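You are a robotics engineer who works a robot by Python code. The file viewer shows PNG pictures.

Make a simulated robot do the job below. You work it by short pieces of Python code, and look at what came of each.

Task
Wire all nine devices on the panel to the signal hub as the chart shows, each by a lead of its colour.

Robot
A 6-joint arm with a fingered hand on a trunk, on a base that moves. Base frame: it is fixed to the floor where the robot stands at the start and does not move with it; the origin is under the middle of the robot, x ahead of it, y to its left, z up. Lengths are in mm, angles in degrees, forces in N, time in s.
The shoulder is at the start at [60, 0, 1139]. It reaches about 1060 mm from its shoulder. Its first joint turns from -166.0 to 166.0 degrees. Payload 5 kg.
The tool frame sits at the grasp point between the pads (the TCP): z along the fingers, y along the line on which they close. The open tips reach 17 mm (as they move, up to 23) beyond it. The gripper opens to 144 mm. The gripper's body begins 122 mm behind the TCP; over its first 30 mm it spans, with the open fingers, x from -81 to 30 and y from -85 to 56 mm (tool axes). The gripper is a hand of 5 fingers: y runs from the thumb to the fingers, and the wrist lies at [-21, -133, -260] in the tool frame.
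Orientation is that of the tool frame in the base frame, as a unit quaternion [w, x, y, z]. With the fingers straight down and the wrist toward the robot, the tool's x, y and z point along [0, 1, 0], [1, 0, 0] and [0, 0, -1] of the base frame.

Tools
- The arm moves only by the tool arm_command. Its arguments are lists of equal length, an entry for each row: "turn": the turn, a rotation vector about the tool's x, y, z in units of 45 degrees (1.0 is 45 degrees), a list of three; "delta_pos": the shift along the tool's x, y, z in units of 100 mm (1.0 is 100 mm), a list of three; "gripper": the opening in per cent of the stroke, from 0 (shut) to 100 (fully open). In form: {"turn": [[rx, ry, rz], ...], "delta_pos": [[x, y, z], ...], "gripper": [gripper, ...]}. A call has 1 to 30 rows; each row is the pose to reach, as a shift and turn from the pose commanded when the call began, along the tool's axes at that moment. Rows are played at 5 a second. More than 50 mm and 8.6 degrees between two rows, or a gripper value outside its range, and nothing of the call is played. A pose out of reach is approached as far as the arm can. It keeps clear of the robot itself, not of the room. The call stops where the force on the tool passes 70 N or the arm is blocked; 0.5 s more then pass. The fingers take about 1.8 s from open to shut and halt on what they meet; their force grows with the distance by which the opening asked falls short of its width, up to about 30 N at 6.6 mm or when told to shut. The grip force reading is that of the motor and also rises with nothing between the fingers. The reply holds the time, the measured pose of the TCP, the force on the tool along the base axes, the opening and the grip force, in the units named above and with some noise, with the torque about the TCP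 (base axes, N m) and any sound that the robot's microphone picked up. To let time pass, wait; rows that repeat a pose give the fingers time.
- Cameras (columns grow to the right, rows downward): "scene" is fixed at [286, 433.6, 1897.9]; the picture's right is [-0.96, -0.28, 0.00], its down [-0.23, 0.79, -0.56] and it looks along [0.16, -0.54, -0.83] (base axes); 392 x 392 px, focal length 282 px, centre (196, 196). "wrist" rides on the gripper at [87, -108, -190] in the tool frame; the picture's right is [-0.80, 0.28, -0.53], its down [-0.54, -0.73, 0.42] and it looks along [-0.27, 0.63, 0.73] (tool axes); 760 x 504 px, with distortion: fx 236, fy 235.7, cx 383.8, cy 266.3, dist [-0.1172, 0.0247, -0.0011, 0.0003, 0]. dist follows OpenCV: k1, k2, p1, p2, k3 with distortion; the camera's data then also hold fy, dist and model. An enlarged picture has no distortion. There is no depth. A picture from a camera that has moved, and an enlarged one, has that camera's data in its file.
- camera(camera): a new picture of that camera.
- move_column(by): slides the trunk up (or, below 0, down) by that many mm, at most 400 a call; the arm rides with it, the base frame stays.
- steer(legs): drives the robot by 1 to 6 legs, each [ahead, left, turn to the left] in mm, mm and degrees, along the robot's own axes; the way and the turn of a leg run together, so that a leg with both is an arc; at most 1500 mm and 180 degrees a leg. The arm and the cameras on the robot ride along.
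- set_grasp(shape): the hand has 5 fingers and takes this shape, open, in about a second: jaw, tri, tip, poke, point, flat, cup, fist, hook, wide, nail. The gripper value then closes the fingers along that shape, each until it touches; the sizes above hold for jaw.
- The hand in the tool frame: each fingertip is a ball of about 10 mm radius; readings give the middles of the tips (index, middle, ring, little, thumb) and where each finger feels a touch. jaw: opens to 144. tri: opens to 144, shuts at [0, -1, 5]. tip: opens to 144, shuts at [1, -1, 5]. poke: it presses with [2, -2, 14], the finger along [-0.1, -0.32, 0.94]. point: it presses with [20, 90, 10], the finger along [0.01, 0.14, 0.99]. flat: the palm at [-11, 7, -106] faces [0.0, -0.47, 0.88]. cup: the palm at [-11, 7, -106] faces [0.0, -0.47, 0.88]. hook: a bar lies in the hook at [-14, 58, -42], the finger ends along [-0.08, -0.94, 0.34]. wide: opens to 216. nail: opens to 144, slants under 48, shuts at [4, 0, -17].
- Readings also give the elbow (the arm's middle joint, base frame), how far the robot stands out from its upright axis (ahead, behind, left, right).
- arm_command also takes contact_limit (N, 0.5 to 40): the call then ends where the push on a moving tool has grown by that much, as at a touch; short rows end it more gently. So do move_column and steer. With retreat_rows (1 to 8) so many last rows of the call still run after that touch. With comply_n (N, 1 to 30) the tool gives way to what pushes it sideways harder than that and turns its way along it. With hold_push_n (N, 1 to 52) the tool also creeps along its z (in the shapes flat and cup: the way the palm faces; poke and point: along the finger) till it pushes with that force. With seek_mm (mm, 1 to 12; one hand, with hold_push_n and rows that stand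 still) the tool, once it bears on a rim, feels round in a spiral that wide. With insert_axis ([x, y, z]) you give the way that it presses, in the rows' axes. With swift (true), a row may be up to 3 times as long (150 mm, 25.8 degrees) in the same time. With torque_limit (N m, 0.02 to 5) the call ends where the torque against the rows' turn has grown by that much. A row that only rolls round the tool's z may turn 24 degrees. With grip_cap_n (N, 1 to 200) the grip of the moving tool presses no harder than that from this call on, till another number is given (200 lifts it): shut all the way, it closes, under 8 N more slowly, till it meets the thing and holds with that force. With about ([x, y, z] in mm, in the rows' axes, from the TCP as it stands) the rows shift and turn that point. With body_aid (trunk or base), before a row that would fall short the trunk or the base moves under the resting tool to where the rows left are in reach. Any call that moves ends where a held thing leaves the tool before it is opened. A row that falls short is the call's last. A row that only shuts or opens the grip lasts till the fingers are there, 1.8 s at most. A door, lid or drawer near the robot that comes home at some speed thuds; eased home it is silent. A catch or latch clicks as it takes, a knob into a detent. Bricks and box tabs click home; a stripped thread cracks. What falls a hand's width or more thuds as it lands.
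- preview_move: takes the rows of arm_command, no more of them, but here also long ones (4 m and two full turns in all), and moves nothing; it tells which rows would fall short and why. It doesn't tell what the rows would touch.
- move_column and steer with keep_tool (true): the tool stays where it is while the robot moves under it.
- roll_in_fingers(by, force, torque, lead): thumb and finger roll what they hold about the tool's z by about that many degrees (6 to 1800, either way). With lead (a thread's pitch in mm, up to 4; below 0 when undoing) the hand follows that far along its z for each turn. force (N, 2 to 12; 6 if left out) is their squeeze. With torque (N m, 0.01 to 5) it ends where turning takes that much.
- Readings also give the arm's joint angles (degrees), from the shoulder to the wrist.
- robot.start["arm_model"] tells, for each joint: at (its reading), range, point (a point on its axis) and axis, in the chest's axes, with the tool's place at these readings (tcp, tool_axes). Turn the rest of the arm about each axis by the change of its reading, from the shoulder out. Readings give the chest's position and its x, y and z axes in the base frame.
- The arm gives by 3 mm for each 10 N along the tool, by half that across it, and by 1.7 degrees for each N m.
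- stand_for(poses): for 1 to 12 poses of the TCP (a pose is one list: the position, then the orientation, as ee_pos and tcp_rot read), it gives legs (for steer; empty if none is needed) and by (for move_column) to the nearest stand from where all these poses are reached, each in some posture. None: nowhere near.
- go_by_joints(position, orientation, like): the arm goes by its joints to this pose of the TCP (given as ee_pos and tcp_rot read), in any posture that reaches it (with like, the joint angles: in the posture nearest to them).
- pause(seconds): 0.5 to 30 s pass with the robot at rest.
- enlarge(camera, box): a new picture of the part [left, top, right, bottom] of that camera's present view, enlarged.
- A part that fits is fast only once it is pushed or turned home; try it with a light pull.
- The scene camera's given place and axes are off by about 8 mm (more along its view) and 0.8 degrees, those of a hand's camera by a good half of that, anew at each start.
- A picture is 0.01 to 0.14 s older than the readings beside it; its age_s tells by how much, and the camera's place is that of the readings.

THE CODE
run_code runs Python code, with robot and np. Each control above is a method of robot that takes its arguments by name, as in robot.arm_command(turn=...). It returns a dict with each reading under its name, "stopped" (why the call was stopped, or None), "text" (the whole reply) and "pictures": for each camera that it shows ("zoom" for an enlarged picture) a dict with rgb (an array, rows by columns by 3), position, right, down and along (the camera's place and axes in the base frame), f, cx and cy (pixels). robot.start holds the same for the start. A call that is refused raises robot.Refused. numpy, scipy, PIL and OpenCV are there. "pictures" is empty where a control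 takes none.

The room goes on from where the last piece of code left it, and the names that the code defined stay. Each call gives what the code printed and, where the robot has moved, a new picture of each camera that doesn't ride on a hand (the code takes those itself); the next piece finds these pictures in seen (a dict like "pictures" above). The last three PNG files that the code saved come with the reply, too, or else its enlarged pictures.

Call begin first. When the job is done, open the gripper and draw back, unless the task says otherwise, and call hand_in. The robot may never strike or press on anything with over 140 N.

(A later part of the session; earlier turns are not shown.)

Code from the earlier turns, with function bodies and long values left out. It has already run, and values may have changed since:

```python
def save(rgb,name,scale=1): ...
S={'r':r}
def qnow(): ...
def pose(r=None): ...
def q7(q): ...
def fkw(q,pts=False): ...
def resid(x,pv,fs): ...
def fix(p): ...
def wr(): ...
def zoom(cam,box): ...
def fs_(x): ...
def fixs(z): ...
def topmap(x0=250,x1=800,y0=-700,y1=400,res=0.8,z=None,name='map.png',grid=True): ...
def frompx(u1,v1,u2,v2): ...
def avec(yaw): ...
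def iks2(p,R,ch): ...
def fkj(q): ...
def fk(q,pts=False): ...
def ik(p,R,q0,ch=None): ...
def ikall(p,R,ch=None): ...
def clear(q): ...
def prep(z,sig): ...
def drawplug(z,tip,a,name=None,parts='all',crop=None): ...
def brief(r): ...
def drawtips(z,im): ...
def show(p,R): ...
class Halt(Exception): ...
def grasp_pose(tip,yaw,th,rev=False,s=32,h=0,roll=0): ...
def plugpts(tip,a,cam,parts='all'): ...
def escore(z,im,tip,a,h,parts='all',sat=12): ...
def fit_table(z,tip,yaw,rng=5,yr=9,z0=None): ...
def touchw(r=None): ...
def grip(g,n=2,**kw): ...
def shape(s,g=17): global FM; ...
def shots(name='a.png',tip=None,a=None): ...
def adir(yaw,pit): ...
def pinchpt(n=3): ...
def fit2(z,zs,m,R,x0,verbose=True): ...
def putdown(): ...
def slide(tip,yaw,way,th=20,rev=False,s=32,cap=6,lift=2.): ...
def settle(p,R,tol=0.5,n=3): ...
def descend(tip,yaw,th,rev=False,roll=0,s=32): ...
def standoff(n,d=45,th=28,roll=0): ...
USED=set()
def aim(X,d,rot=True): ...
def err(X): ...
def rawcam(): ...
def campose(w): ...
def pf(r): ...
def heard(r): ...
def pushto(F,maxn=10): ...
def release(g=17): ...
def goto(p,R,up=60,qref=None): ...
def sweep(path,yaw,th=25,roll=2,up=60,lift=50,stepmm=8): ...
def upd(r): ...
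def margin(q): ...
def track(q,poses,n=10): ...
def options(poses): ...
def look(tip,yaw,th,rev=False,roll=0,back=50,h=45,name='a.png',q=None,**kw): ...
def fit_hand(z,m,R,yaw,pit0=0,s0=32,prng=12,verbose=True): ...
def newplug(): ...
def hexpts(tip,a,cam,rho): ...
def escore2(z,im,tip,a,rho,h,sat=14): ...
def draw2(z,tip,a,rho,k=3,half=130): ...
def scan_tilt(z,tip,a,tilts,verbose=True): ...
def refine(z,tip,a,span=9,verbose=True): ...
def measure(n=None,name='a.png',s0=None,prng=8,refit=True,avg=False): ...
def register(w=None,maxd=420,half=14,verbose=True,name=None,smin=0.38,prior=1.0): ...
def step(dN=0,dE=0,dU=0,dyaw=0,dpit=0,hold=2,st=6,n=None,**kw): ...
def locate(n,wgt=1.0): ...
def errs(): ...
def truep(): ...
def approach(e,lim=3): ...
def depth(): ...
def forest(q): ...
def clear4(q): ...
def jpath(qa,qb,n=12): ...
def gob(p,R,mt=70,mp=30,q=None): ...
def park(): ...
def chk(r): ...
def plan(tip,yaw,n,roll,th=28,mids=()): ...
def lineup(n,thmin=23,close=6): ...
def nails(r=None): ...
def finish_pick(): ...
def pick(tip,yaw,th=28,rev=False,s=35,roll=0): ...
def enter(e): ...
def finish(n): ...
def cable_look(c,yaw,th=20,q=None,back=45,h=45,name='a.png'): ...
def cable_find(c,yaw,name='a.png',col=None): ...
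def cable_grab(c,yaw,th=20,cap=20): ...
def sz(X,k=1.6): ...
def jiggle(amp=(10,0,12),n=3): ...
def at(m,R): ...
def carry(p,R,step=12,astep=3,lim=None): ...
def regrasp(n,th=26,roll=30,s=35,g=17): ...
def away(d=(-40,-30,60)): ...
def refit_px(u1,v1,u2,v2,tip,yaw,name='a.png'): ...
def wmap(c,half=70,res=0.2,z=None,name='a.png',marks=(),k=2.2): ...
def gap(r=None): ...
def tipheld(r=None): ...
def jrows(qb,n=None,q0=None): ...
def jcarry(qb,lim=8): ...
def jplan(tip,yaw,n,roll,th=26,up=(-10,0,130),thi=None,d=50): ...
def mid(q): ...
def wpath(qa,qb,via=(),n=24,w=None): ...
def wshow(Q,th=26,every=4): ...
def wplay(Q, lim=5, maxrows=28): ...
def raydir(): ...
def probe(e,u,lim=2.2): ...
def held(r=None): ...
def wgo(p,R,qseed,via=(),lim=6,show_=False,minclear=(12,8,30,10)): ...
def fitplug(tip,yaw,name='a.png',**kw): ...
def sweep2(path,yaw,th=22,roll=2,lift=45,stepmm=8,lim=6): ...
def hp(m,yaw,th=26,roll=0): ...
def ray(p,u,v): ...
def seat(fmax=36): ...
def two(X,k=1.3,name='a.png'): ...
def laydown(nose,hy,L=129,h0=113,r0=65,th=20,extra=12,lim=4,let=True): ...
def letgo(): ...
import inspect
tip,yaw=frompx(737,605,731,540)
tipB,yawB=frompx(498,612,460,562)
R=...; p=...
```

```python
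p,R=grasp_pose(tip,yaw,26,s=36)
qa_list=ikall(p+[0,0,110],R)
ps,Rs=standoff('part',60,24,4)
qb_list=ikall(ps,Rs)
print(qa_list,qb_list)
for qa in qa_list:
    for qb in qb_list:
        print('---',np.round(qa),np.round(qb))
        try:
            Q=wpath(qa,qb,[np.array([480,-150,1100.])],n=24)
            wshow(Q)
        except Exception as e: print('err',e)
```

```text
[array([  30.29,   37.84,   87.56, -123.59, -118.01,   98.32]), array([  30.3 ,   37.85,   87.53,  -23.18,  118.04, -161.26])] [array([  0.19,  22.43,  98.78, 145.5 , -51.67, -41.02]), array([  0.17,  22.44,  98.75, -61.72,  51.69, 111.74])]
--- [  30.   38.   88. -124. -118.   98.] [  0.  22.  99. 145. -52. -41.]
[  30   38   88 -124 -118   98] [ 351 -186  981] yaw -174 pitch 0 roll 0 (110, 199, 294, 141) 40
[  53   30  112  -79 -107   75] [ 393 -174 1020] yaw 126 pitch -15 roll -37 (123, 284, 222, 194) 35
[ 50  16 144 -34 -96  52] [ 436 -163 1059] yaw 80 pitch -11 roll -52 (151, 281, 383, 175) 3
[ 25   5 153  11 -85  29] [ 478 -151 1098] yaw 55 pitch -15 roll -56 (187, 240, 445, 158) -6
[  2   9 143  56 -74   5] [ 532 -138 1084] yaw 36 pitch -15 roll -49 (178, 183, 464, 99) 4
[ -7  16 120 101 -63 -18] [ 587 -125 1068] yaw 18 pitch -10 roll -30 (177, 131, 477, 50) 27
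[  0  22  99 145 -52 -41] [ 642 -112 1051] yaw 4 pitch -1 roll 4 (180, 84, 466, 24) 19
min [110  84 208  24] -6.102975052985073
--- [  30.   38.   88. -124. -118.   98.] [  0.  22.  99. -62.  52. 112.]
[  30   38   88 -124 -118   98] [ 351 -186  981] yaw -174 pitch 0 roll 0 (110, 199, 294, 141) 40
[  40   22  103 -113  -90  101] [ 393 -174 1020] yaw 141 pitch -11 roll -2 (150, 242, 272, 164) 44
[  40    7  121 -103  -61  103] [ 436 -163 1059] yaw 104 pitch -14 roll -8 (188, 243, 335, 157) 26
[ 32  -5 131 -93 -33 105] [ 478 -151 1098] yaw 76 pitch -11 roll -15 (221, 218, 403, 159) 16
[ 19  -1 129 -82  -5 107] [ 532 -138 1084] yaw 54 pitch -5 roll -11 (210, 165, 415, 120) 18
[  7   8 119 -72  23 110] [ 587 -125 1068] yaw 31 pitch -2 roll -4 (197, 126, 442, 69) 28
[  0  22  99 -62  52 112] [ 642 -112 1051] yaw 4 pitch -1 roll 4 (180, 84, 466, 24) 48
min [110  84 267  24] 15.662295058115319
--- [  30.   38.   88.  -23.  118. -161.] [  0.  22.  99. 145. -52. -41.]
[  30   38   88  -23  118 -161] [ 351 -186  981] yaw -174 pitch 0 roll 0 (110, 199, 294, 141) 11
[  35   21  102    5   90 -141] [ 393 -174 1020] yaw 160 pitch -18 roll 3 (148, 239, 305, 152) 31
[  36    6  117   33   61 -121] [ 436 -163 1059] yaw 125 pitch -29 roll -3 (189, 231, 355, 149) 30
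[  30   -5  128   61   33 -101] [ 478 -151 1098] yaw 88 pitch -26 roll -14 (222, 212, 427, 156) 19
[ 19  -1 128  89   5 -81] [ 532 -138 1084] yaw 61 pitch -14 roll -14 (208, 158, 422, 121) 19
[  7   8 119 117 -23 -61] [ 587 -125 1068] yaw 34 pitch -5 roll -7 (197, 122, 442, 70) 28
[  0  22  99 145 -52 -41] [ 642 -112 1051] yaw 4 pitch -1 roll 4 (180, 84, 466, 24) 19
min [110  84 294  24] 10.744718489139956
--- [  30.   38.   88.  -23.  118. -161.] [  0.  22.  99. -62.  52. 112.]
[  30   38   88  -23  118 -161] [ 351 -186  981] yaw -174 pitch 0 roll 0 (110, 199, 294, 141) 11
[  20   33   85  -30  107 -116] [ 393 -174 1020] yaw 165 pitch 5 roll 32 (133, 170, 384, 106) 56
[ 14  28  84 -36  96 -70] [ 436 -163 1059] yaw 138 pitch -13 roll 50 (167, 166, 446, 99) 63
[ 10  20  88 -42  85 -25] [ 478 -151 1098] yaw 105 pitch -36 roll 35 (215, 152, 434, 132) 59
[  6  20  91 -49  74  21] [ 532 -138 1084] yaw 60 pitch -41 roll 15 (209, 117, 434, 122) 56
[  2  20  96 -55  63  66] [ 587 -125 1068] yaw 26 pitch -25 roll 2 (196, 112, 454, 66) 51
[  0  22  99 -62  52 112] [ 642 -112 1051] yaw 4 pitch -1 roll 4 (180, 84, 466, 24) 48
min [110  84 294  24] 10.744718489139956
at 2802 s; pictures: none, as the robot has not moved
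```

```python
q0=np.array([30,48,87,-131,-104,88.]); qb=qb_list[1]
t2,y2=look(tip,yaw,26,q=q0)
print(t2,y2,S['score'],qnow())
```

```text
via [ 562.64 -439.88 1218.84]
look [ 315.11 -189.68  863.6 ] -174.7 -> [ 313.85 -185.49  863.6 ] -175.9 0.59 [  27.8   48.9   78.1 -124.3 -114.6   97.8]
[ 313.85 -185.49  863.6 ] -175.92475758996392 0.5852611351110213 [  27.8   48.9   78.1 -124.3 -114.6   97.8]
at 2809 s; pictures: scene, a.png
```

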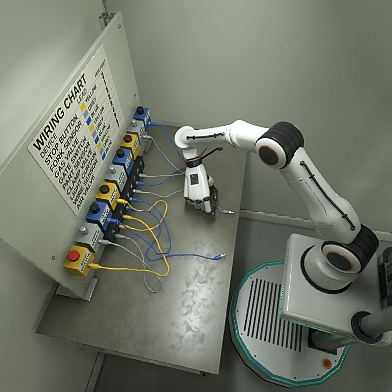

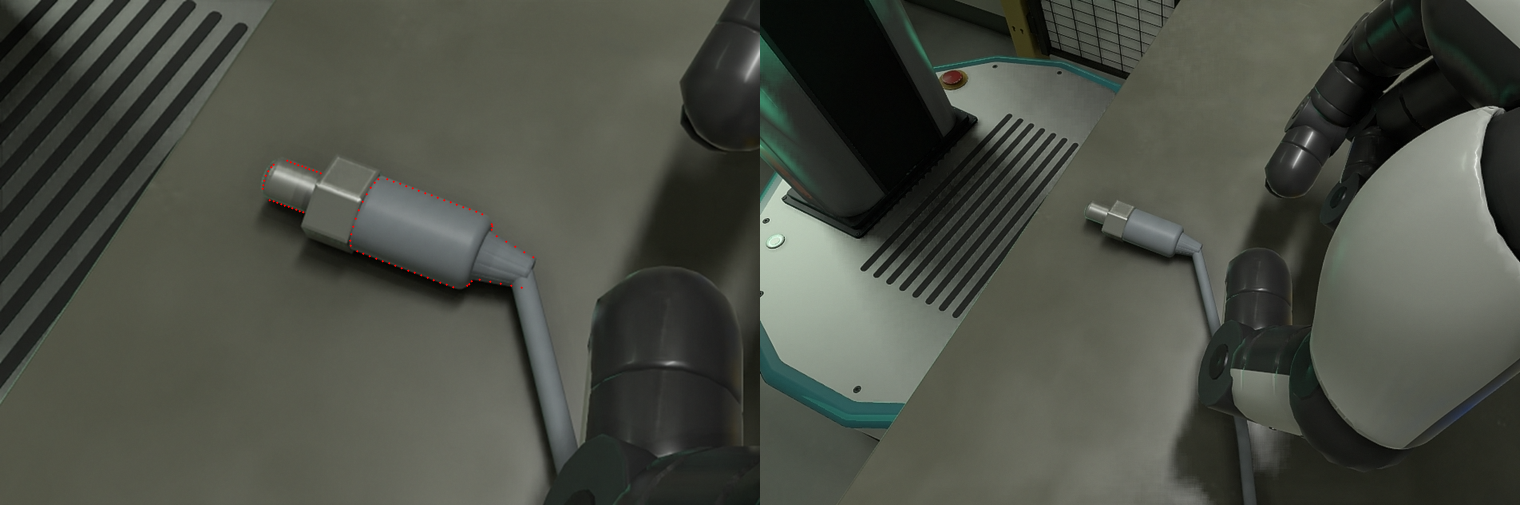

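```python
pick(t2,y2,26,s=36)
print(pose(),qnow())
```

```text
STOPPED: stopped in row 12: the force on the tool changed by as much as was asked; the commanded po
tips above table 12.8 xy err [ 0.   -1.15] touch [None, None, None, None, [-1.6, -14.7, -5.6]] [None, [350.1, -198.8, 860.5]] [0.1, -0.2, 1.7]
down 12.8 1.17 [None, None, None, None, [-1.5, -14.3, -5.5]]
{'ee_pos': [344.8, -184.9, 854.3], 'contact_force': [-0.5, -2.0, 3.2], 'mean force': [0.29, 0.04, 2.85], 'gripper_width': 9.3, 'gripper_force': 6.4, 'touch': [[4.4, 5.2, -13.8], None, None, None, [2.2, -11.0, -12.8]]} tips [5.3, 12.5, -15.8] [4.3, -17.2, -18.0] []
{'ee_pos': [347.3, -184.4, 864.1], 'contact_force': [-0.6, -0.6, -1.0], 'mean force': [-0.1, 0.01, -0.08], 'gripper_width': 6.7, 'gripper_force': 12.9, 'touch': [[3.9, 4.9, -14.0], None, None, None, [4.0, -8.3, -15.2]]} tips [5.2, 11.7, -15.8] [2.6, -16.4, -18.6] []
(array([ 347.3, -184.4,  864.1]), array([[-0.9 , -0.07, -0.44],
       [-0.06,  1.  , -0.03],
       [ 0.44, -0.  , -0.9 ]])) [  30.5   46.7   88.4 -130.3 -103.9   89. ]
at 2822 s; pictures: scene
```

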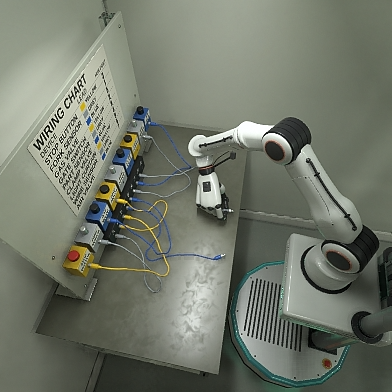

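```python
p,R=pose()
carry(p+[0,0,100],R,lim=3)
p,R=pose()
two(mid(qnow())) if False else None
w=wr(); 
print(type(w))
two(p)
print(held() if 'held' in globals() else '')
```

```text
<class 'dict'>
True
at 2826 s; pictures: scene, a.png
```

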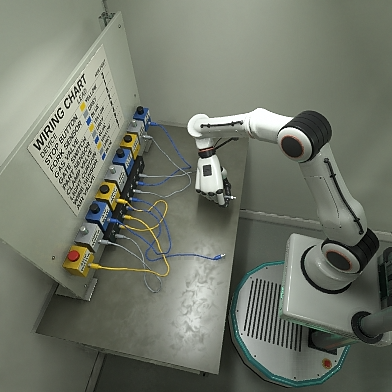

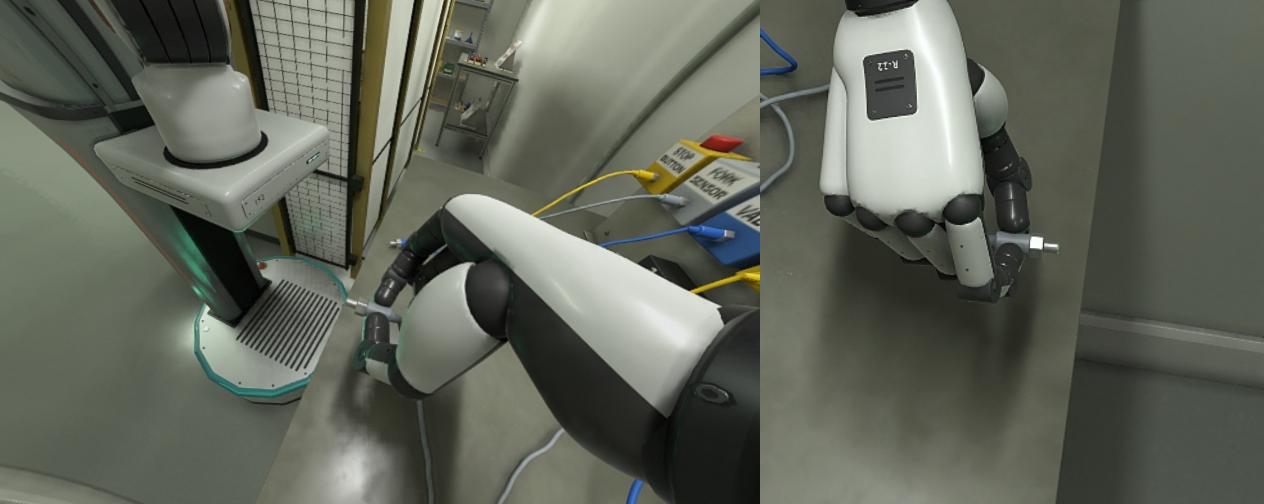

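```python
Q=wpath(qnow(),qb,[np.array([480,-150,1100.])],n=24)
wshow(Q)
wplay(Q,lim=3)
print(held(),qnow())
e=lineup('part',thmin=13)
print(e)
```

```text
[  30   37   88 -124 -117   98] [ 351 -181  980] yaw -175 pitch 0 roll 0 (109, 201, 297, 137) 40
[  40   22  104 -113  -89  101] [ 394 -171 1019] yaw 140 pitch -11 roll -2 (149, 242, 277, 161) 43
[  41    6  121 -103  -61  103] [ 437 -161 1059] yaw 104 pitch -14 roll -8 (188, 242, 341, 155) 26
[ 32  -5 131 -93 -33 105] [ 479 -150 1099] yaw 75 pitch -11 roll -15 (222, 217, 404, 159) 16
[ 19  -1 129 -82  -4 107] [ 534 -137 1083] yaw 53 pitch -5 roll -11 (209, 164, 417, 118) 18
[  7   8 119 -72  24 109] [ 589 -123 1066] yaw 30 pitch -2 roll -4 (196, 124, 444, 66) 28
[  0  22  99 -62  52 112] [ 644 -109 1049] yaw 4 pitch -2 roll 3 (178, 82, 469, 20) 48
min [109  82 272  20] 15.590046394460956
q [  0.3  22.   99.3 -61.5  51.4 111.7]
True [  0.3  22.   99.3 -61.5  51.4 111.7]
tilt scan -4:0.42 -2:0.45 1:0.48 4:0.47 6:0.48 9:0.41 12:0.39
tip tool [33.03 -2.7   1.35] lean 20.6 skew -3.1 s 33.4 grip 5.8 13.6
register ['part', 'clamp', 'light'] shift [-0.3  -0.02 -0.83] sd [0.45 0.25 0.52] res 0.01
tip-socket (in,right,up,yaw,pitch) [-61.73  -2.61   1.38  -2.84   3.61]
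register ['part'] shift [ 0.4   0.17 -0.63] sd [0.48 0.55 0.91] res 0.0
rel change [ 0.06 -0.16  0.53]
tip-socket (in,right,up,yaw,pitch) [-28.04  -0.1   -0.23  -0.49   1.07]
tilt scan -8:0.42 -5:0.45 -2:0.48 0:0.50 3:0.47 6:0.48 9:0.42
tip tool [32.96 -2.31  1.37] lean 20.6 skew -2.3 s 33.3 grip 5.7 13.9
tip-socket (in,right,up,yaw,pitch) [-6.09  0.39 -0.01  0.28  1.15]
lean 21.7 (179, 26, 465)
[-6.09  0.39 -0.01  0.28  1.15]
at 2848 s; pictures: scene, a.png
```

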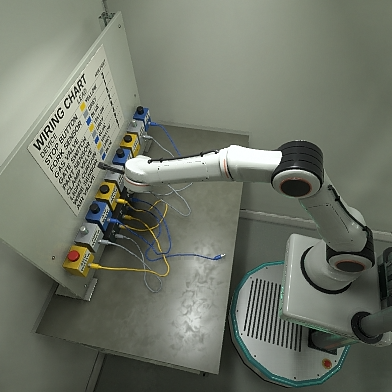

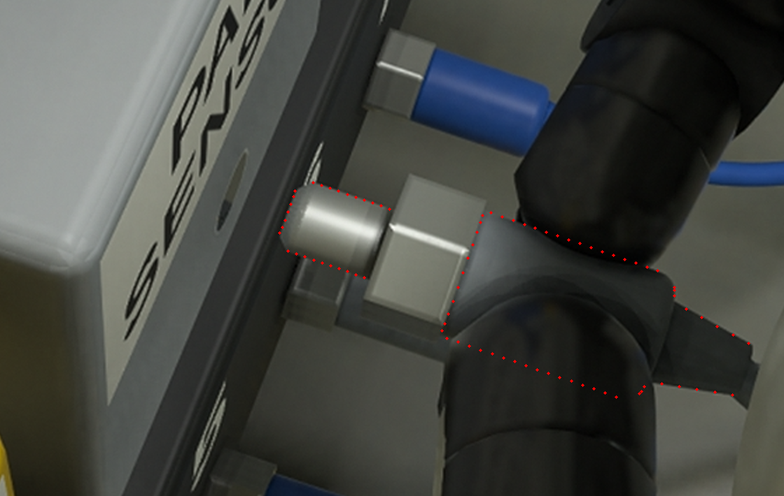

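```python
d=probe(e,0.6); print(d)
```

```text
STOPPED: stopped in row 15: the force on the tool changed by as much as was asked; the commanded po
depth 3.1 force [ 1.46  0.48 -0.58] 4.4 15.9
3.1016274180882215
at 2853 s; pictures: scene, b.png
```

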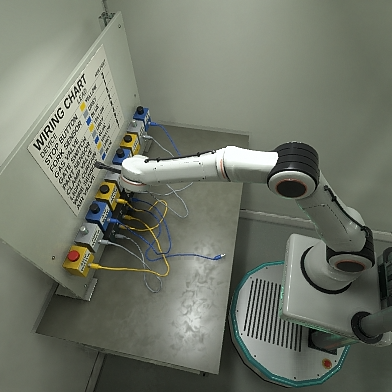

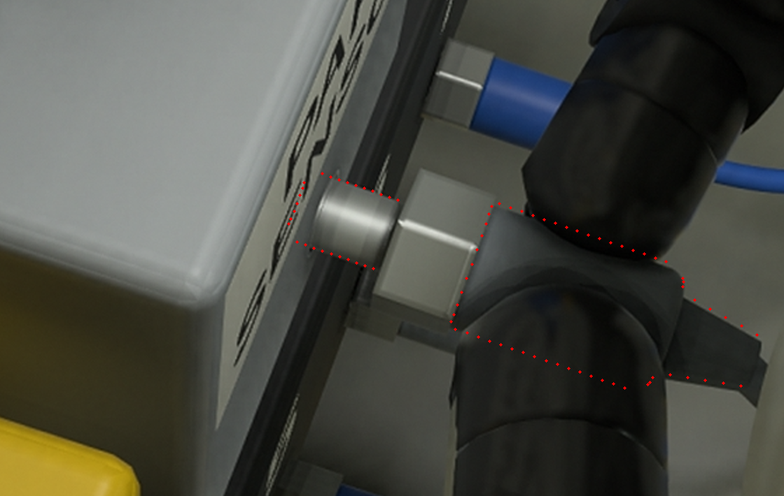

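```python
finish('part'); print(USED)
```

```text
4.4:2(-1,1) 6.0:6(-1,-2) 7.0:10(-1,-1) 7.8:13(-1,-0) 8.1:15(-0,1) 11.4:11(1,-1)['heard: snap'] 12.1:12(0,1) 12.2:16(-1,1) 13.9:15(-2,2) 13.8:18(0,2) 14.9:18(1,2) 14.7:19(-1,2) 14.8:21(-2,1)
pull [-3.55  1.04  0.37] depth 13.0 re-pushed 15.6 rest 15.0
done part {1, 2, 3, 4, 5, 6, 7, 8, 'wire', 'part', 'fork', 'air', 'gas', 'stop', 'gate'}
{1, 2, 3, 4, 5, 6, 7, 8, 'wire', 'part', 'fork', 'air', 'gas', 'stop', 'gate'}
at 2886 s; pictures: scene, b.png
```

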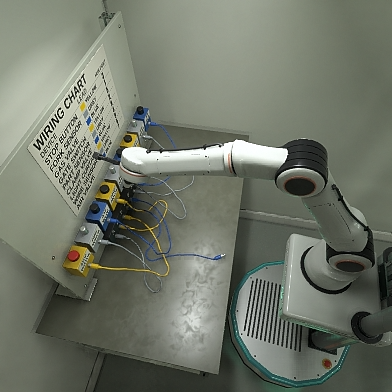

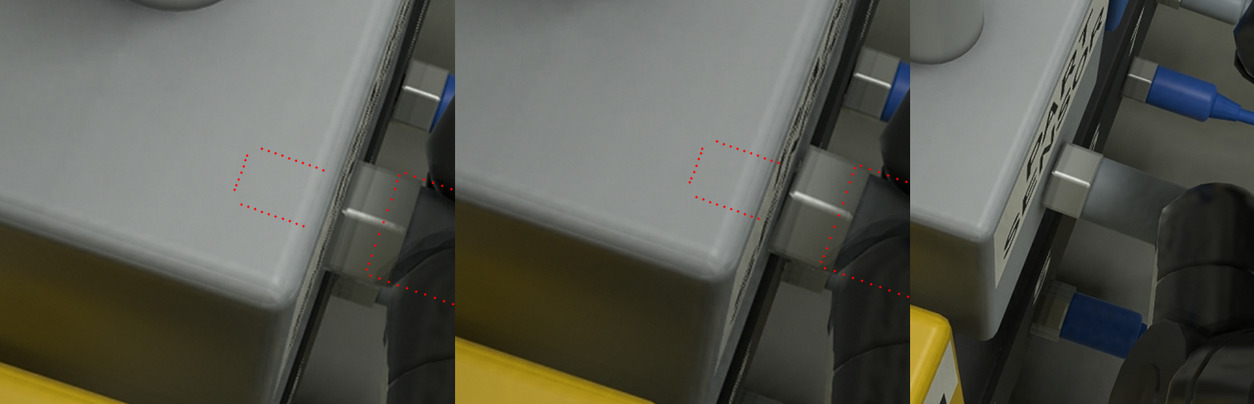

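```python
away((-50,0,60))
topmap()
```

```text
at 2894 s; pictures: scene, map.png
```

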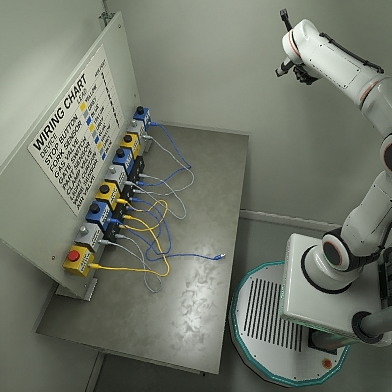

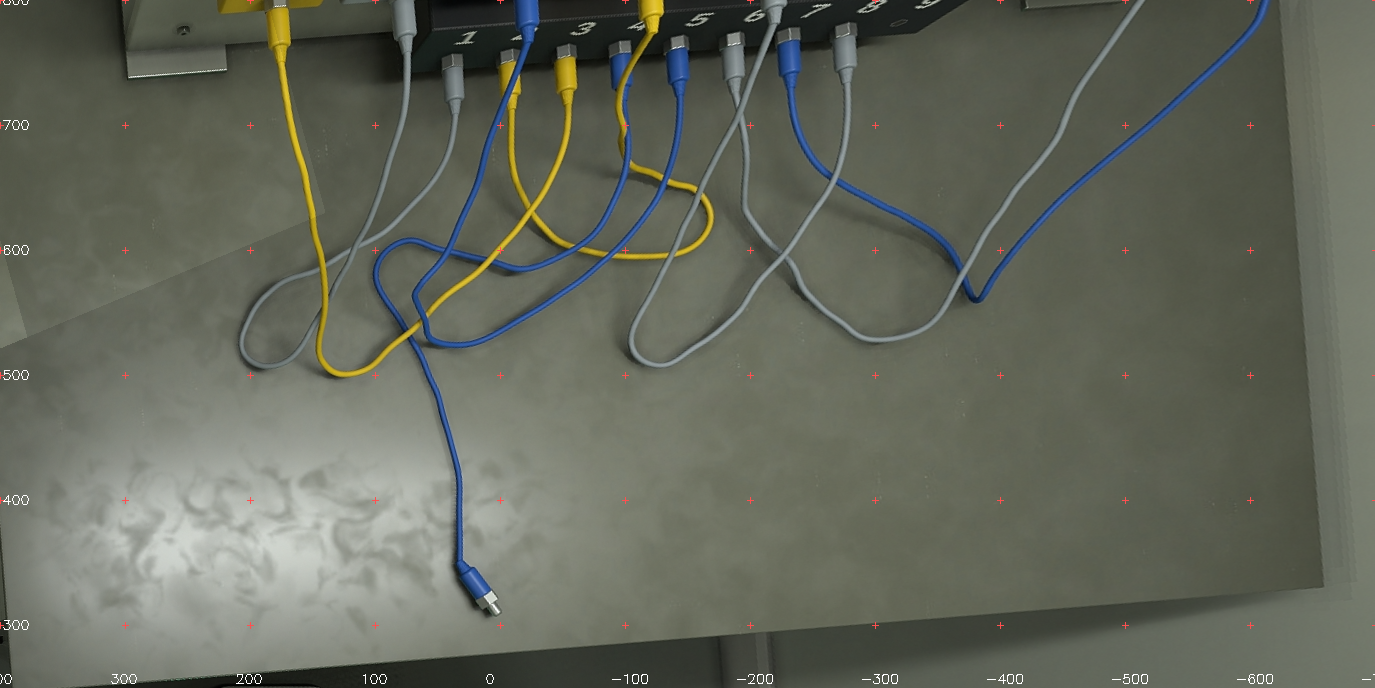

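```python
for used in ([],['clamp'],['clamp','light']):
    for u in used: USED.add(u)
    for roll in (20,28,34):
        p,R=standoff(9,-12,26,roll)
        qs=ikall(p,R)
        print(used,roll,[(np.round(q),clear4(q)) for q in qs[:2]])
    for u in used: USED.discard(u)
topmap(450,750,-250,250,res=0.35)
tipB,yawB=np.array([308.9,0.46,863.6]),-142.8
for b in (-88,-120,-180,-230):
    ch=(np.array([b-3,-1.5,1139.3]),np.eye(3))
    p,R=grasp_pose(tipB,yawB,26,s=36)
    print(b,[np.round(q,0) for q in ikall(p,R,ch)])
p,R=standoff('clamp',60,24,4); print(ikall(p,R))
```

```text
[] 20 [(array([ 20.,  48.,  71., -25.,  40.,  78.]), (60, 12, 280, 13))]
[] 28 [(array([ 23.,  51.,  66., -13.,  46.,  65.]), (57, 12, 271, 12))]
[] 34 [(array([25., 53., 62., -6., 52., 58.]), (52, 12, 266, 14)), (array([  25.,   53.,   62., -159.,  -52.,  -95.]), (52, 12, 266, 14))]
['clamp'] 20 [(array([ 20.,  48.,  71., -25.,  40.,  78.]), (60, 12, 280, 13))]
['clamp'] 28 [(array([ 23.,  51.,  66., -13.,  46.,  65.]), (57, 12, 271, 12))]
['clamp'] 34 [(array([25., 53., 62., -6., 52., 58.]), (52, 12, 266, 14)), (array([  25.,   53.,   62., -159.,  -52.,  -95.]), (52, 12, 266, 14))]
['clamp', 'light'] 20 [(array([ 20.,  48.,  71., -25.,  40.,  78.]), (60, 12, 280, 3))]
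['clamp', 'light'] 28 [(array([ 23.,  51.,  66., -13.,  46.,  65.]), (57, 12, 271, -7))]
['clamp', 'light'] 34 [(array([25., 53., 62., -6., 52., 58.]), (52, 12, 266, -12)), (array([  25.,   53.,   62., -159.,  -52.,  -95.]), (52, 12, 266, -12))]
-88 [array([   1.,   42.,  100., -135.,  -97.,   82.]), array([   1.,   42.,  100.,  -14.,   97., -157.])]
-120 [array([   1.,   46.,   93., -133., -101.,   85.]), array([   1.,   46.,   93.,  -16.,  101., -158.])]
-180 [array([   0.,   53.,   78., -129., -111.,   91.]), array([   1.,   53.,   78.,  -21.,  111., -160.])]
-230 [array([   0.,   61.,   62., -123., -121.,   99.]), array([   0.,   61.,   62.,  -26.,  121., -164.])]
[array([  8.76,  24.33,  95.89, 145.88, -46.04, -51.2 ]), array([  8.74,  24.34,  95.85, -58.11,  46.07, 104.79])]
at 2894 s; pictures: map.png
```

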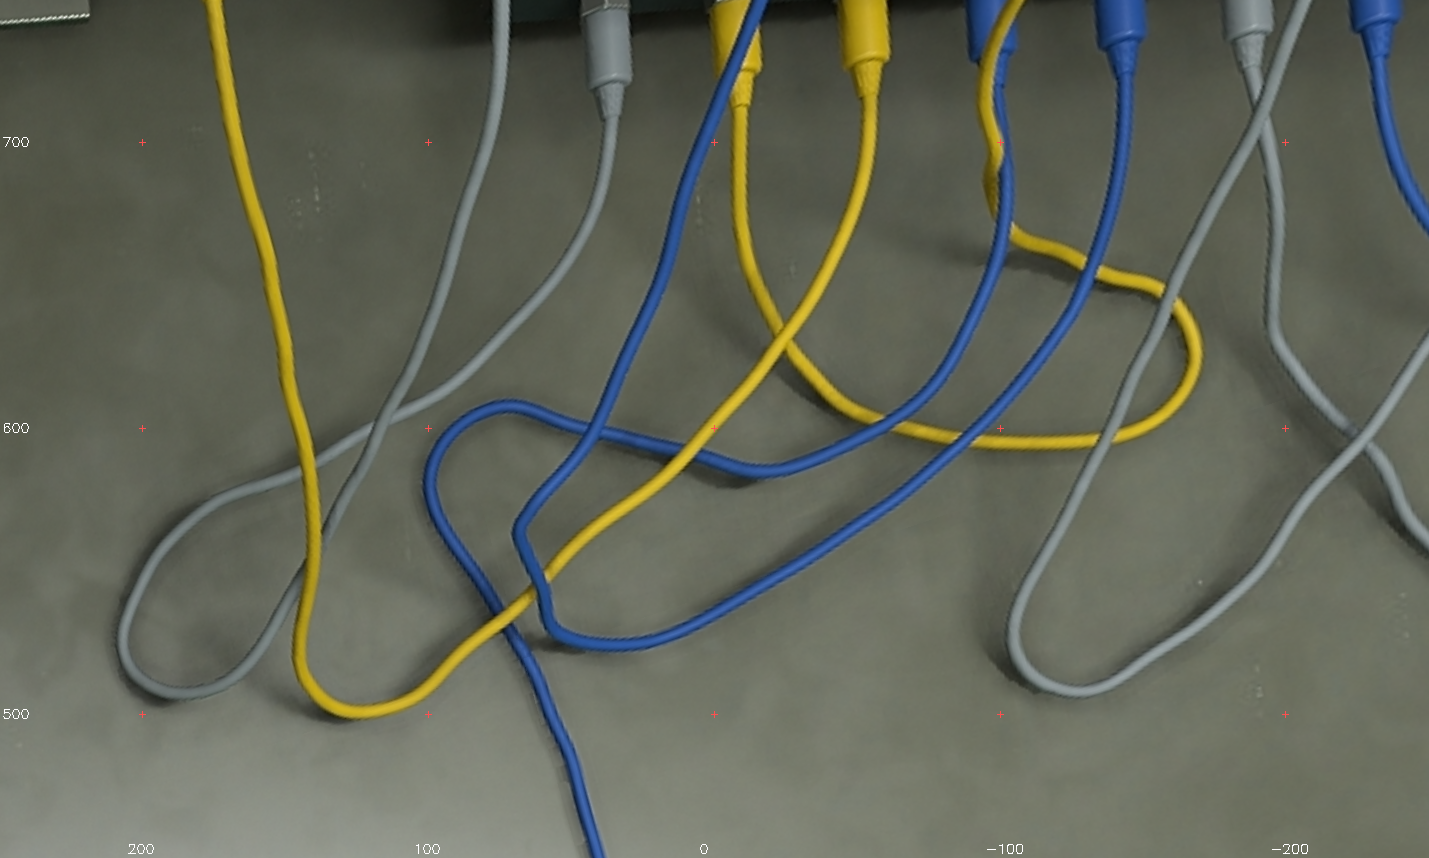

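```python
p1,R1=hp(np.array([285,-130,905.]),-143,26)
qa_list=ikall(p1,R1); print(qa_list)
ps,Rs=standoff('clamp',60,24,4)
qb_list=ikall(ps,Rs)
for qa in qa_list:
    for qb in qb_list:
        print('---',np.round(qa),np.round(qb))
        try:
            Q=wpath(qa,qb,[np.array([360,-150,1030.]),np.array([500,-190,1110.])],n=24)
            wshow(Q)
        except Exception as e: print('err',e)
```

```text
[array([  17.58,   34.86,  106.03, -145.63,  -99.97,   73.  ]), array([  17.59,   34.87,  106.  ,  -27.22,   99.99, -168.58])]
--- [  18.   35.  106. -146. -100.   73.] [  9.  24.  96. 146. -46. -51.]
[  18   35  106 -146 -100   73] [ 285 -130  905] yaw -143 pitch 0 roll 0 (34, 210, 443, 96) 18
[ 52  19 125 -97 -91  52] [ 325 -141  972] yaw 141 pitch -31 roll -21 (88, 344, 288, 181) 22
[ 55   2 154 -48 -82  32] [ 369 -153 1035] yaw 83 pitch -33 roll -39 (136, 341, 420, 187) -7
[ 31  -2 157   0 -73  11] [ 435 -172 1073] yaw 54 pitch -33 roll -45 (168, 276, 443, 148) -10
[  9   0 145  49 -64 -10] [ 502 -190 1109] yaw 34 pitch -26 roll -47 (204, 212, 424, 128) 2
[  2  13 120  97 -55 -30] [ 575 -192 1080] yaw 19 pitch -16 roll -29 (191, 144, 411, 58) 27
[  9  24  96 146 -46 -51] [ 648 -194 1051] yaw 4 pitch -1 roll 4 (180, 84, 384, 24) 18
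min [ 34  84 287  24] -10.980880596861397
--- [  18.   35.  106. -146. -100.   73.] [  9.  24.  96. -58.  46. 105.]
[  18   35  106 -146 -100   73] [ 285 -130  905] yaw -143 pitch 0 roll 0 (34, 210, 443, 96) 18
[  32   12  119 -131  -76   78] [ 325 -141  972] yaw 169 pitch -21 roll 9 (99, 307, 372, 153) 28
[  37   -6  133 -116  -51   84] [ 369 -153 1035] yaw 124 pitch -35 roll 0 (164, 299, 404, 160) 14
[  32   -9  135 -102  -27   89] [ 435 -172 1073] yaw 85 pitch -31 roll -12 (198, 247, 419, 135) 12
[ 23  -6 131 -87  -3  94] [ 502 -190 1109] yaw 56 pitch -18 roll -18 (230, 201, 385, 137) 16
[ 14   8 118 -73  22  99] [ 575 -192 1080] yaw 32 pitch -8 roll -9 (208, 139, 382, 77) 29
[  9  24  96 -58  46 105] [ 648 -194 1051] yaw 4 pitch -1 roll 4 (180, 84, 384, 24) 51
min [ 34  84 372  24] 11.534922666174765
--- [  18.   35.  106.  -27.  100. -169.] [  9.  24.  96. 146. -46. -51.]
[  18   35  106  -27  100 -169] [ 285 -130  905] yaw -143 pitch 0 roll 0 (34, 210, 443, 96) 3
[  29   12  119    2   76 -149] [ 325 -141  972] yaw -177 pitch -22 roll 12 (98, 314, 393, 162) 23
[  34   -6  132   30   51 -129] [ 369 -153 1035] yaw 140 pitch -40 roll 5 (162, 294, 416, 157) 15
[  31   -9  135   59   27 -110] [ 435 -172 1073] yaw 94 pitch -39 roll -9 (200, 247, 435, 132) 12
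[ 23  -6 131  88   3 -90] [ 502 -190 1109] yaw 60 pitch -23 roll -18 (229, 199, 391, 136) 16
[ 14   8 118 117 -22 -71] [ 575 -192 1080] yaw 34 pitch -9 roll -10 (208, 137, 382, 77) 29
[  9  24  96 146 -46 -51] [ 648 -194 1051] yaw 4 pitch -1 roll 4 (180, 84, 384, 24) 18
min [ 34  84 382  24] 3.4208810216602785
--- [  18.   35.  106.  -27.  100. -169.] [  9.  24.  96. -58.  46. 105.]
[  18   35  106  -27  100 -169] [ 285 -130  905] yaw -143 pitch 0 roll 0 (34, 210, 443, 96) 3
[  11   25  106  -32   91 -123] [ 325 -141  972] yaw -167 pitch 6 roll 33 (82, 229, 485, 120) 41
[ 10  16 105 -38  82 -77] [ 369 -153 1035] yaw 161 pitch -13 roll 53 (141, 231, 490, 89) 42
[ 10  14 101 -43  73 -32] [ 435 -172 1073] yaw 122 pitch -38 roll 36 (188, 192, 434, 88) 46
[ 11  12  99 -48  64  14] [ 502 -190 1109] yaw 65 pitch -43 roll 11 (235, 165, 393, 133) 48
[ 10  17  98 -53  55  59] [ 575 -192 1080] yaw 29 pitch -25 roll 1 (209, 126, 387, 80) 49
[  9  24  96 -58  46 105] [ 648 -194 1051] yaw 4 pitch -1 roll 4 (180, 84, 384, 24) 51
min [ 34  84 384  24] 3.4208810216602785
at 2894 s; pictures: none, as the robot has not moved
```

```python
q0=np.array([1,42,100,-135,-97,82.]); qb=qb_list[1]
t2,y2=look(tipB,yawB,26,q=q0)
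print(t2,y2,S['score'],qnow())
```

```text
via [ 702.82 -215.08 1308.8 ]
look [308.9    0.46 863.6 ] -142.8 -> [305.39   4.56 863.6 ] -145.9 0.6 [  -2.2   41.6   91.9 -129.2 -106.9   90.9]
[305.39   4.56 863.6 ] -145.9097134378344 0.6001919081546605 [  -2.2   41.6   91.9 -129.2 -106.9   90.9]
at 2902 s; pictures: scene, a.png
```

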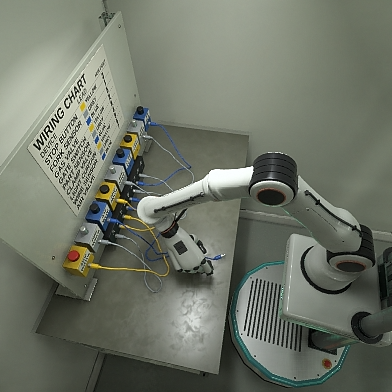

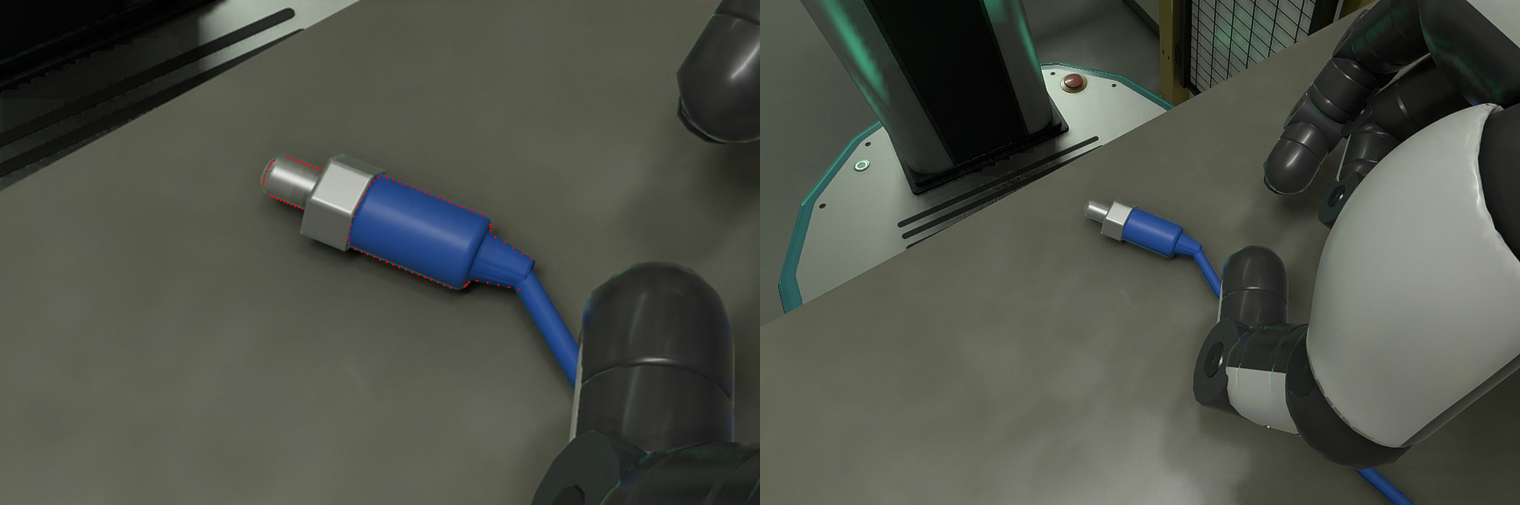

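```python
pick(t2,y2,26,s=36)
assert held()
p,R=pose()
carry(p+[0,0,15],R,lim=3)
p1,R1=hp(np.array([290,-130,895.]),-155,26)
print(ikall(p1,R1))
carry(p1,R1,lim=2.5)
print(held(),qnow(),robot.pause(seconds=0.6)['mean force'])
save(zoom('scene',[60,130,260,330])['rgb'],'a.png') if False else None
z=robot.enlarge(camera='scene',box=[70,140,250,320])
```

```text
STOPPED: stopped in row 11: the force on the tool changed by as much as was asked; the commanded po
tips above table 12.6 xy err [0.18 1.42] touch [[4.5, 7.3, -15.4], None, None, None, [2.2, -6.3, -16.1]] [[329.8, 31.2, 871.7], [339.4, 21.2, 871.3]] [-0.2, -1.3, 0.5]
STOPPED: stopped in row 3: the held thing left the tool; the commanded pose is now the measured one
down 12.4 0.24 [[-2.7, 17.2, -6.8], None, None, None, [-2.0, -16.7, -6.6]]
{'ee_pos': [331.6, 24.1, 855.7], 'contact_force': [0.2, -0.9, 1.7], 'mean force': [-0.06, -0.28, 2.22], 'gripper_width': 9.4, 'gripper_force': 3.4, 'touch': [[3.9, 5.0, -14.3], None, None, None, [1.8, -10.4, -12.7]]} tips [4.7, 12.4, -15.8] [3.6, -18.7, -18.5] []
{'ee_pos': [329.9, 23.7, 863.5], 'contact_force': [0.5, -0.6, -0.2], 'mean force': [0.0, 0.01, -0.21], 'gripper_width': 7.0, 'gripper_force': 13.4, 'touch': [[3.7, 5.3, -14.7], None, None, None, [2.6, -7.7, -15.3]]} tips [5.0, 12.0, -16.3] [3.7, -15.5, -18.1] []
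[array([  21.78,   36.7 ,  104.52, -140.64,  -98.8 ,   77.29]), array([  21.79,   36.71,  104.49,  -21.18,   98.82, -163.25])]
True [  21.5   36.8  104.2 -140.5  -99.2   78. ] [0.1, -0.01, -0.19]
at 2925 s; pictures: scene, 4032_zoom.png
```

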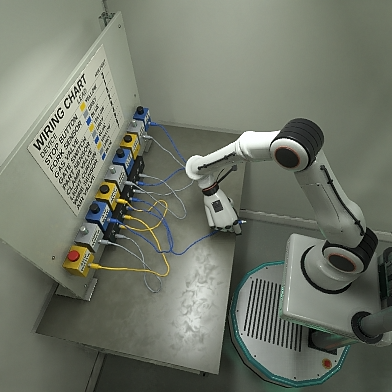

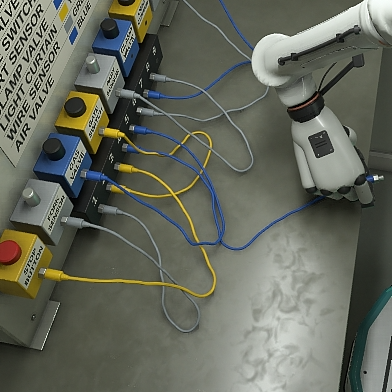

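```python
p1,R1=hp(np.array([295,-270,895.]),-165,26)
print(ikall(p1,R1))
carry(p1,R1,lim=2)
print(held(),qnow(),robot.pause(seconds=0.6)['mean force'])
z=robot.enlarge(camera='scene',box=[80,140,250,310])
```

```text
[array([  36.93,   45.79,   87.8 , -139.11, -109.82,   79.98]), array([  36.94,   45.8 ,   87.76,  -30.02,  109.84, -170.92])]
True [  36.8   45.6   88.  -139.2 -109.4   79.8] [-0.03, 0.09, 0.06]
at 2932 s; pictures: scene, 4036_zoom.png
```

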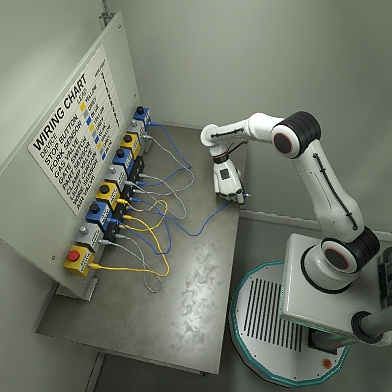

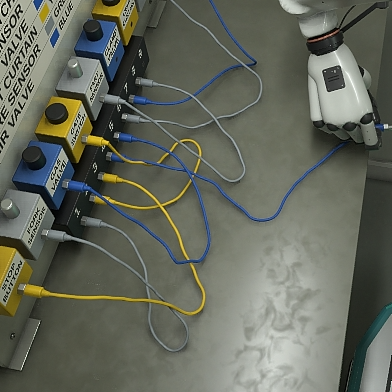

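```python
p,R=pose()
carry(p+[40,40,90],R,lim=2.5)
Q=wpath(qnow(),qb,[np.array([410,-190,1080.]),np.array([510,-190,1130.])],n=24)
wshow(Q)
```

```text
[  32   39   85 -128 -123   92] [ 336 -229  985] yaw -164 pitch 0 roll 0 (114, 197, 277, 137) 36
[  42   21  101 -117  -95   94] [ 375 -209 1035] yaw 151 pitch -16 roll 0 (164, 263, 253, 152) 46
[  44    4  119 -105  -67   96] [ 416 -190 1083] yaw 111 pitch -22 roll -9 (211, 264, 319, 159) 28
[ 37  -4 128 -93 -38  99] [ 475 -190 1113] yaw 79 pitch -17 roll -17 (233, 224, 374, 149) 19
[ 26  -2 127 -82 -10 101] [ 534 -191 1116] yaw 55 pitch -8 roll -17 (238, 172, 368, 128) 20
[ 15   9 116 -70  18 103] [ 592 -193 1084] yaw 31 pitch -3 roll -7 (213, 126, 376, 72) 31
[  9  24  96 -58  46 105] [ 650 -195 1051] yaw 4 pitch -2 roll 3 (179, 83, 383, 24) 51
min [114  83 249  24] 18.75719280627328
at 2937 s; pictures: scene
```

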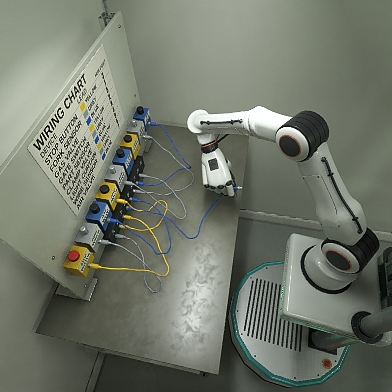

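```python
wplay(Q,lim=3)
print(held(),qnow())
e=lineup('clamp',thmin=13)
print(e)
```

```text
q [  8.5  24.3  95.9 -58.7  46.2 105.5]
True [  8.5  24.3  95.9 -58.7  46.2 105.5]
tilt scan -4:0.48 -1:0.50 1:0.53 4:0.51 7:0.53 9:0.51 12:0.45
tip tool [34.57 -0.65  2.22] lean 19.7 skew 1.4 s 35.1 grip 4.9 13.7
register ['clamp', 'light'] shift [-0.2  -0.42  0.41] sd [0.45 0.35 0.52] res 0.02
tip-socket (in,right,up,yaw,pitch) [-57.35  -0.24   1.74   1.9    4.28]
register ['clamp'] shift [ 0.54 -1.07  0.24] sd [0.5  0.55 0.91] res 0.01
rel change [ 1.26  0.01 -0.35]
tip-socket (in,right,up,yaw,pitch) [-28.68   0.02   0.35   0.5    1.3 ]
tilt scan -7:0.45 -4:0.49 -1:0.52 2:0.54 4:0.53 7:0.47 10:0.43
tip tool [34.8  -0.75  2.12] lean 19.4 skew 1.3 s 35.1 grip 4.9 13.1
tip-socket (in,right,up,yaw,pitch) [-5.78 -0.06  0.03  0.39  1.32]
lean 21.0 (179, 30, 383)
[-5.78 -0.06  0.03  0.39  1.32]
at 2960 s; pictures: scene, a.png
```

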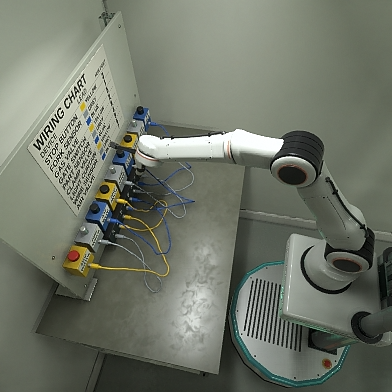

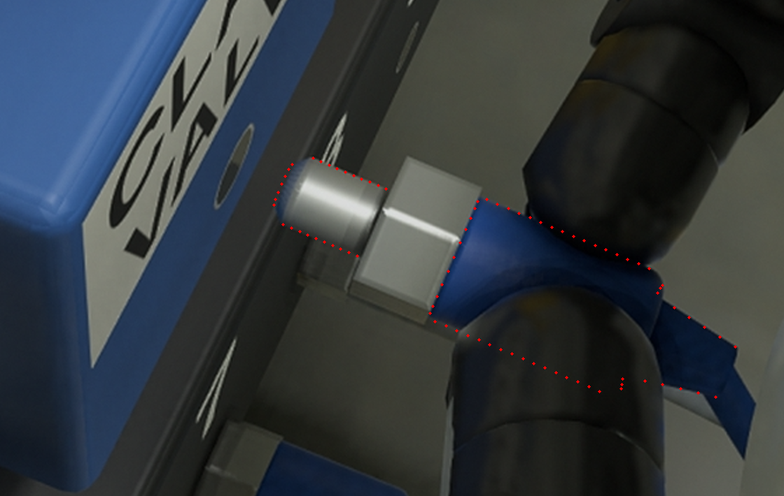

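```python
d=probe(e,0.6); print(d)
```

```text
STOPPED: stopped in row 14: the force on the tool changed by as much as was asked; the commanded po
depth 3.2 force [ 0.32  1.42 -0.13] 5.1 13.5
3.15415756704611
at 2965 s; pictures: scene, b.png
```

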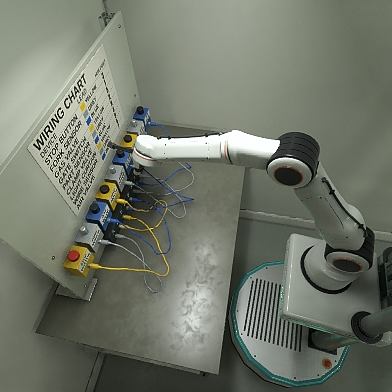

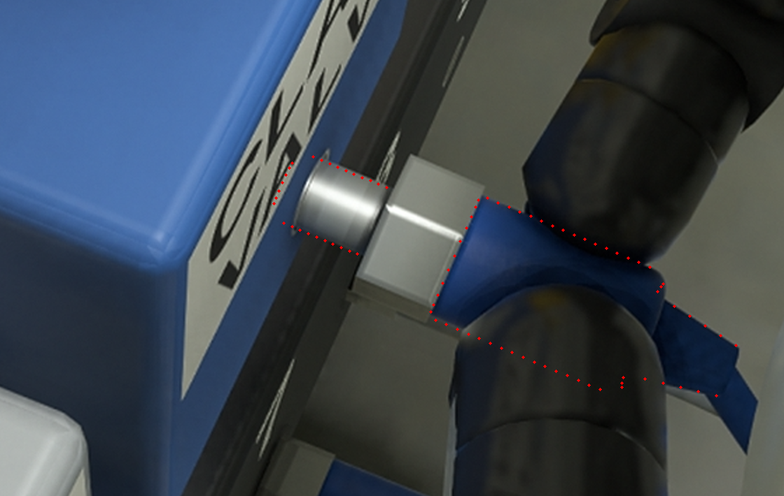

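```python
finish('clamp'); print(USED)
```

```text
4.4:4(2,-1) 6.2:6(2,-1) 8.4:11(2,-1) 8.4:12(0,0) 8.9:14(-0,-0) 12.8:10(-2,0)['heard: snap'] 12.9:13(-1,1) 12.4:16(-0,-0) 13.5:16(1,0) 14.1:18(0,1) 14.9:19(0,1) 15.5:20(-1,2)
pull [-2.63  1.59 -1.16] depth 14.0 re-pushed 15.3 rest 15.0
done clamp {1, 2, 3, 4, 5, 6, 7, 8, 'wire', 'part', 'fork', 'clamp', 'air', 'gas', 'stop', 'gate'}
{1, 2, 3, 4, 5, 6, 7, 8, 'wire', 'part', 'fork', 'clamp', 'air', 'gas', 'stop', 'gate'}
at 2997 s; pictures: scene, b.png
```

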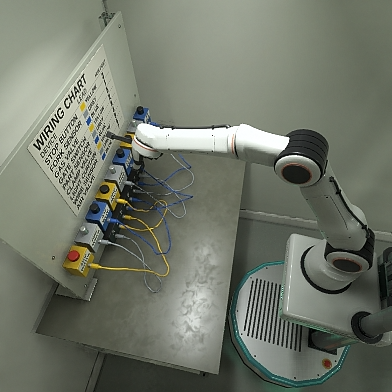

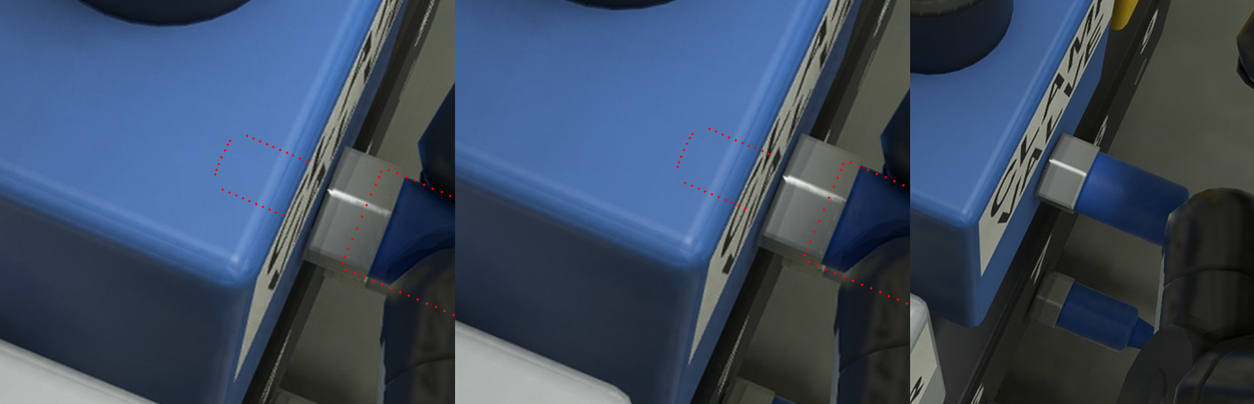

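```python
away((-50,0,60))
topmap()
m=robot.start['arm_model']; print(m)
```

```text
{'at': [114.25, 12.26, 0.0, 84.02, -8.83, 122.94, -155.95], 'range': [[-164.0, 164.0], [-84.0, 118.0], [0.0, 0.0], [2.0, 147.0], [-164.0, 164.0], [-164.0, 164.0], [-172.0, 172.0]], 'point': [[60.8, 0.8, -171.4], [60.9, 1.0, 0.2], [51.8, -19.5, 103.9], [14.7, -102.1, 337.7], [-40.7, -225.0, 362.4], [-154.6, -477.8, 332.1], [-112.5, -477.9, 276.2]], 'axis': [[-0.0008, -0.0009, -1.0], [0.9117, -0.4108, -0.0004], [0.0, 0.0, 0.0], [0.9117, -0.4108, -0.0004], [-0.4084, -0.9064, -0.1083], [0.5818, -0.7917, -0.1866], [0.6013, -0.0016, -0.799]], 'slides': [False, False, False, False, False, False, False], 'tcp': [-21.4, -457.0, 71.8], 'tool_axes': [[0.0012, 1.0, -0.0011], [1.0, -0.0012, -0.0007], [-0.0007, -0.0011, -1.0]]}
at 3004 s; pictures: scene, map.png
```

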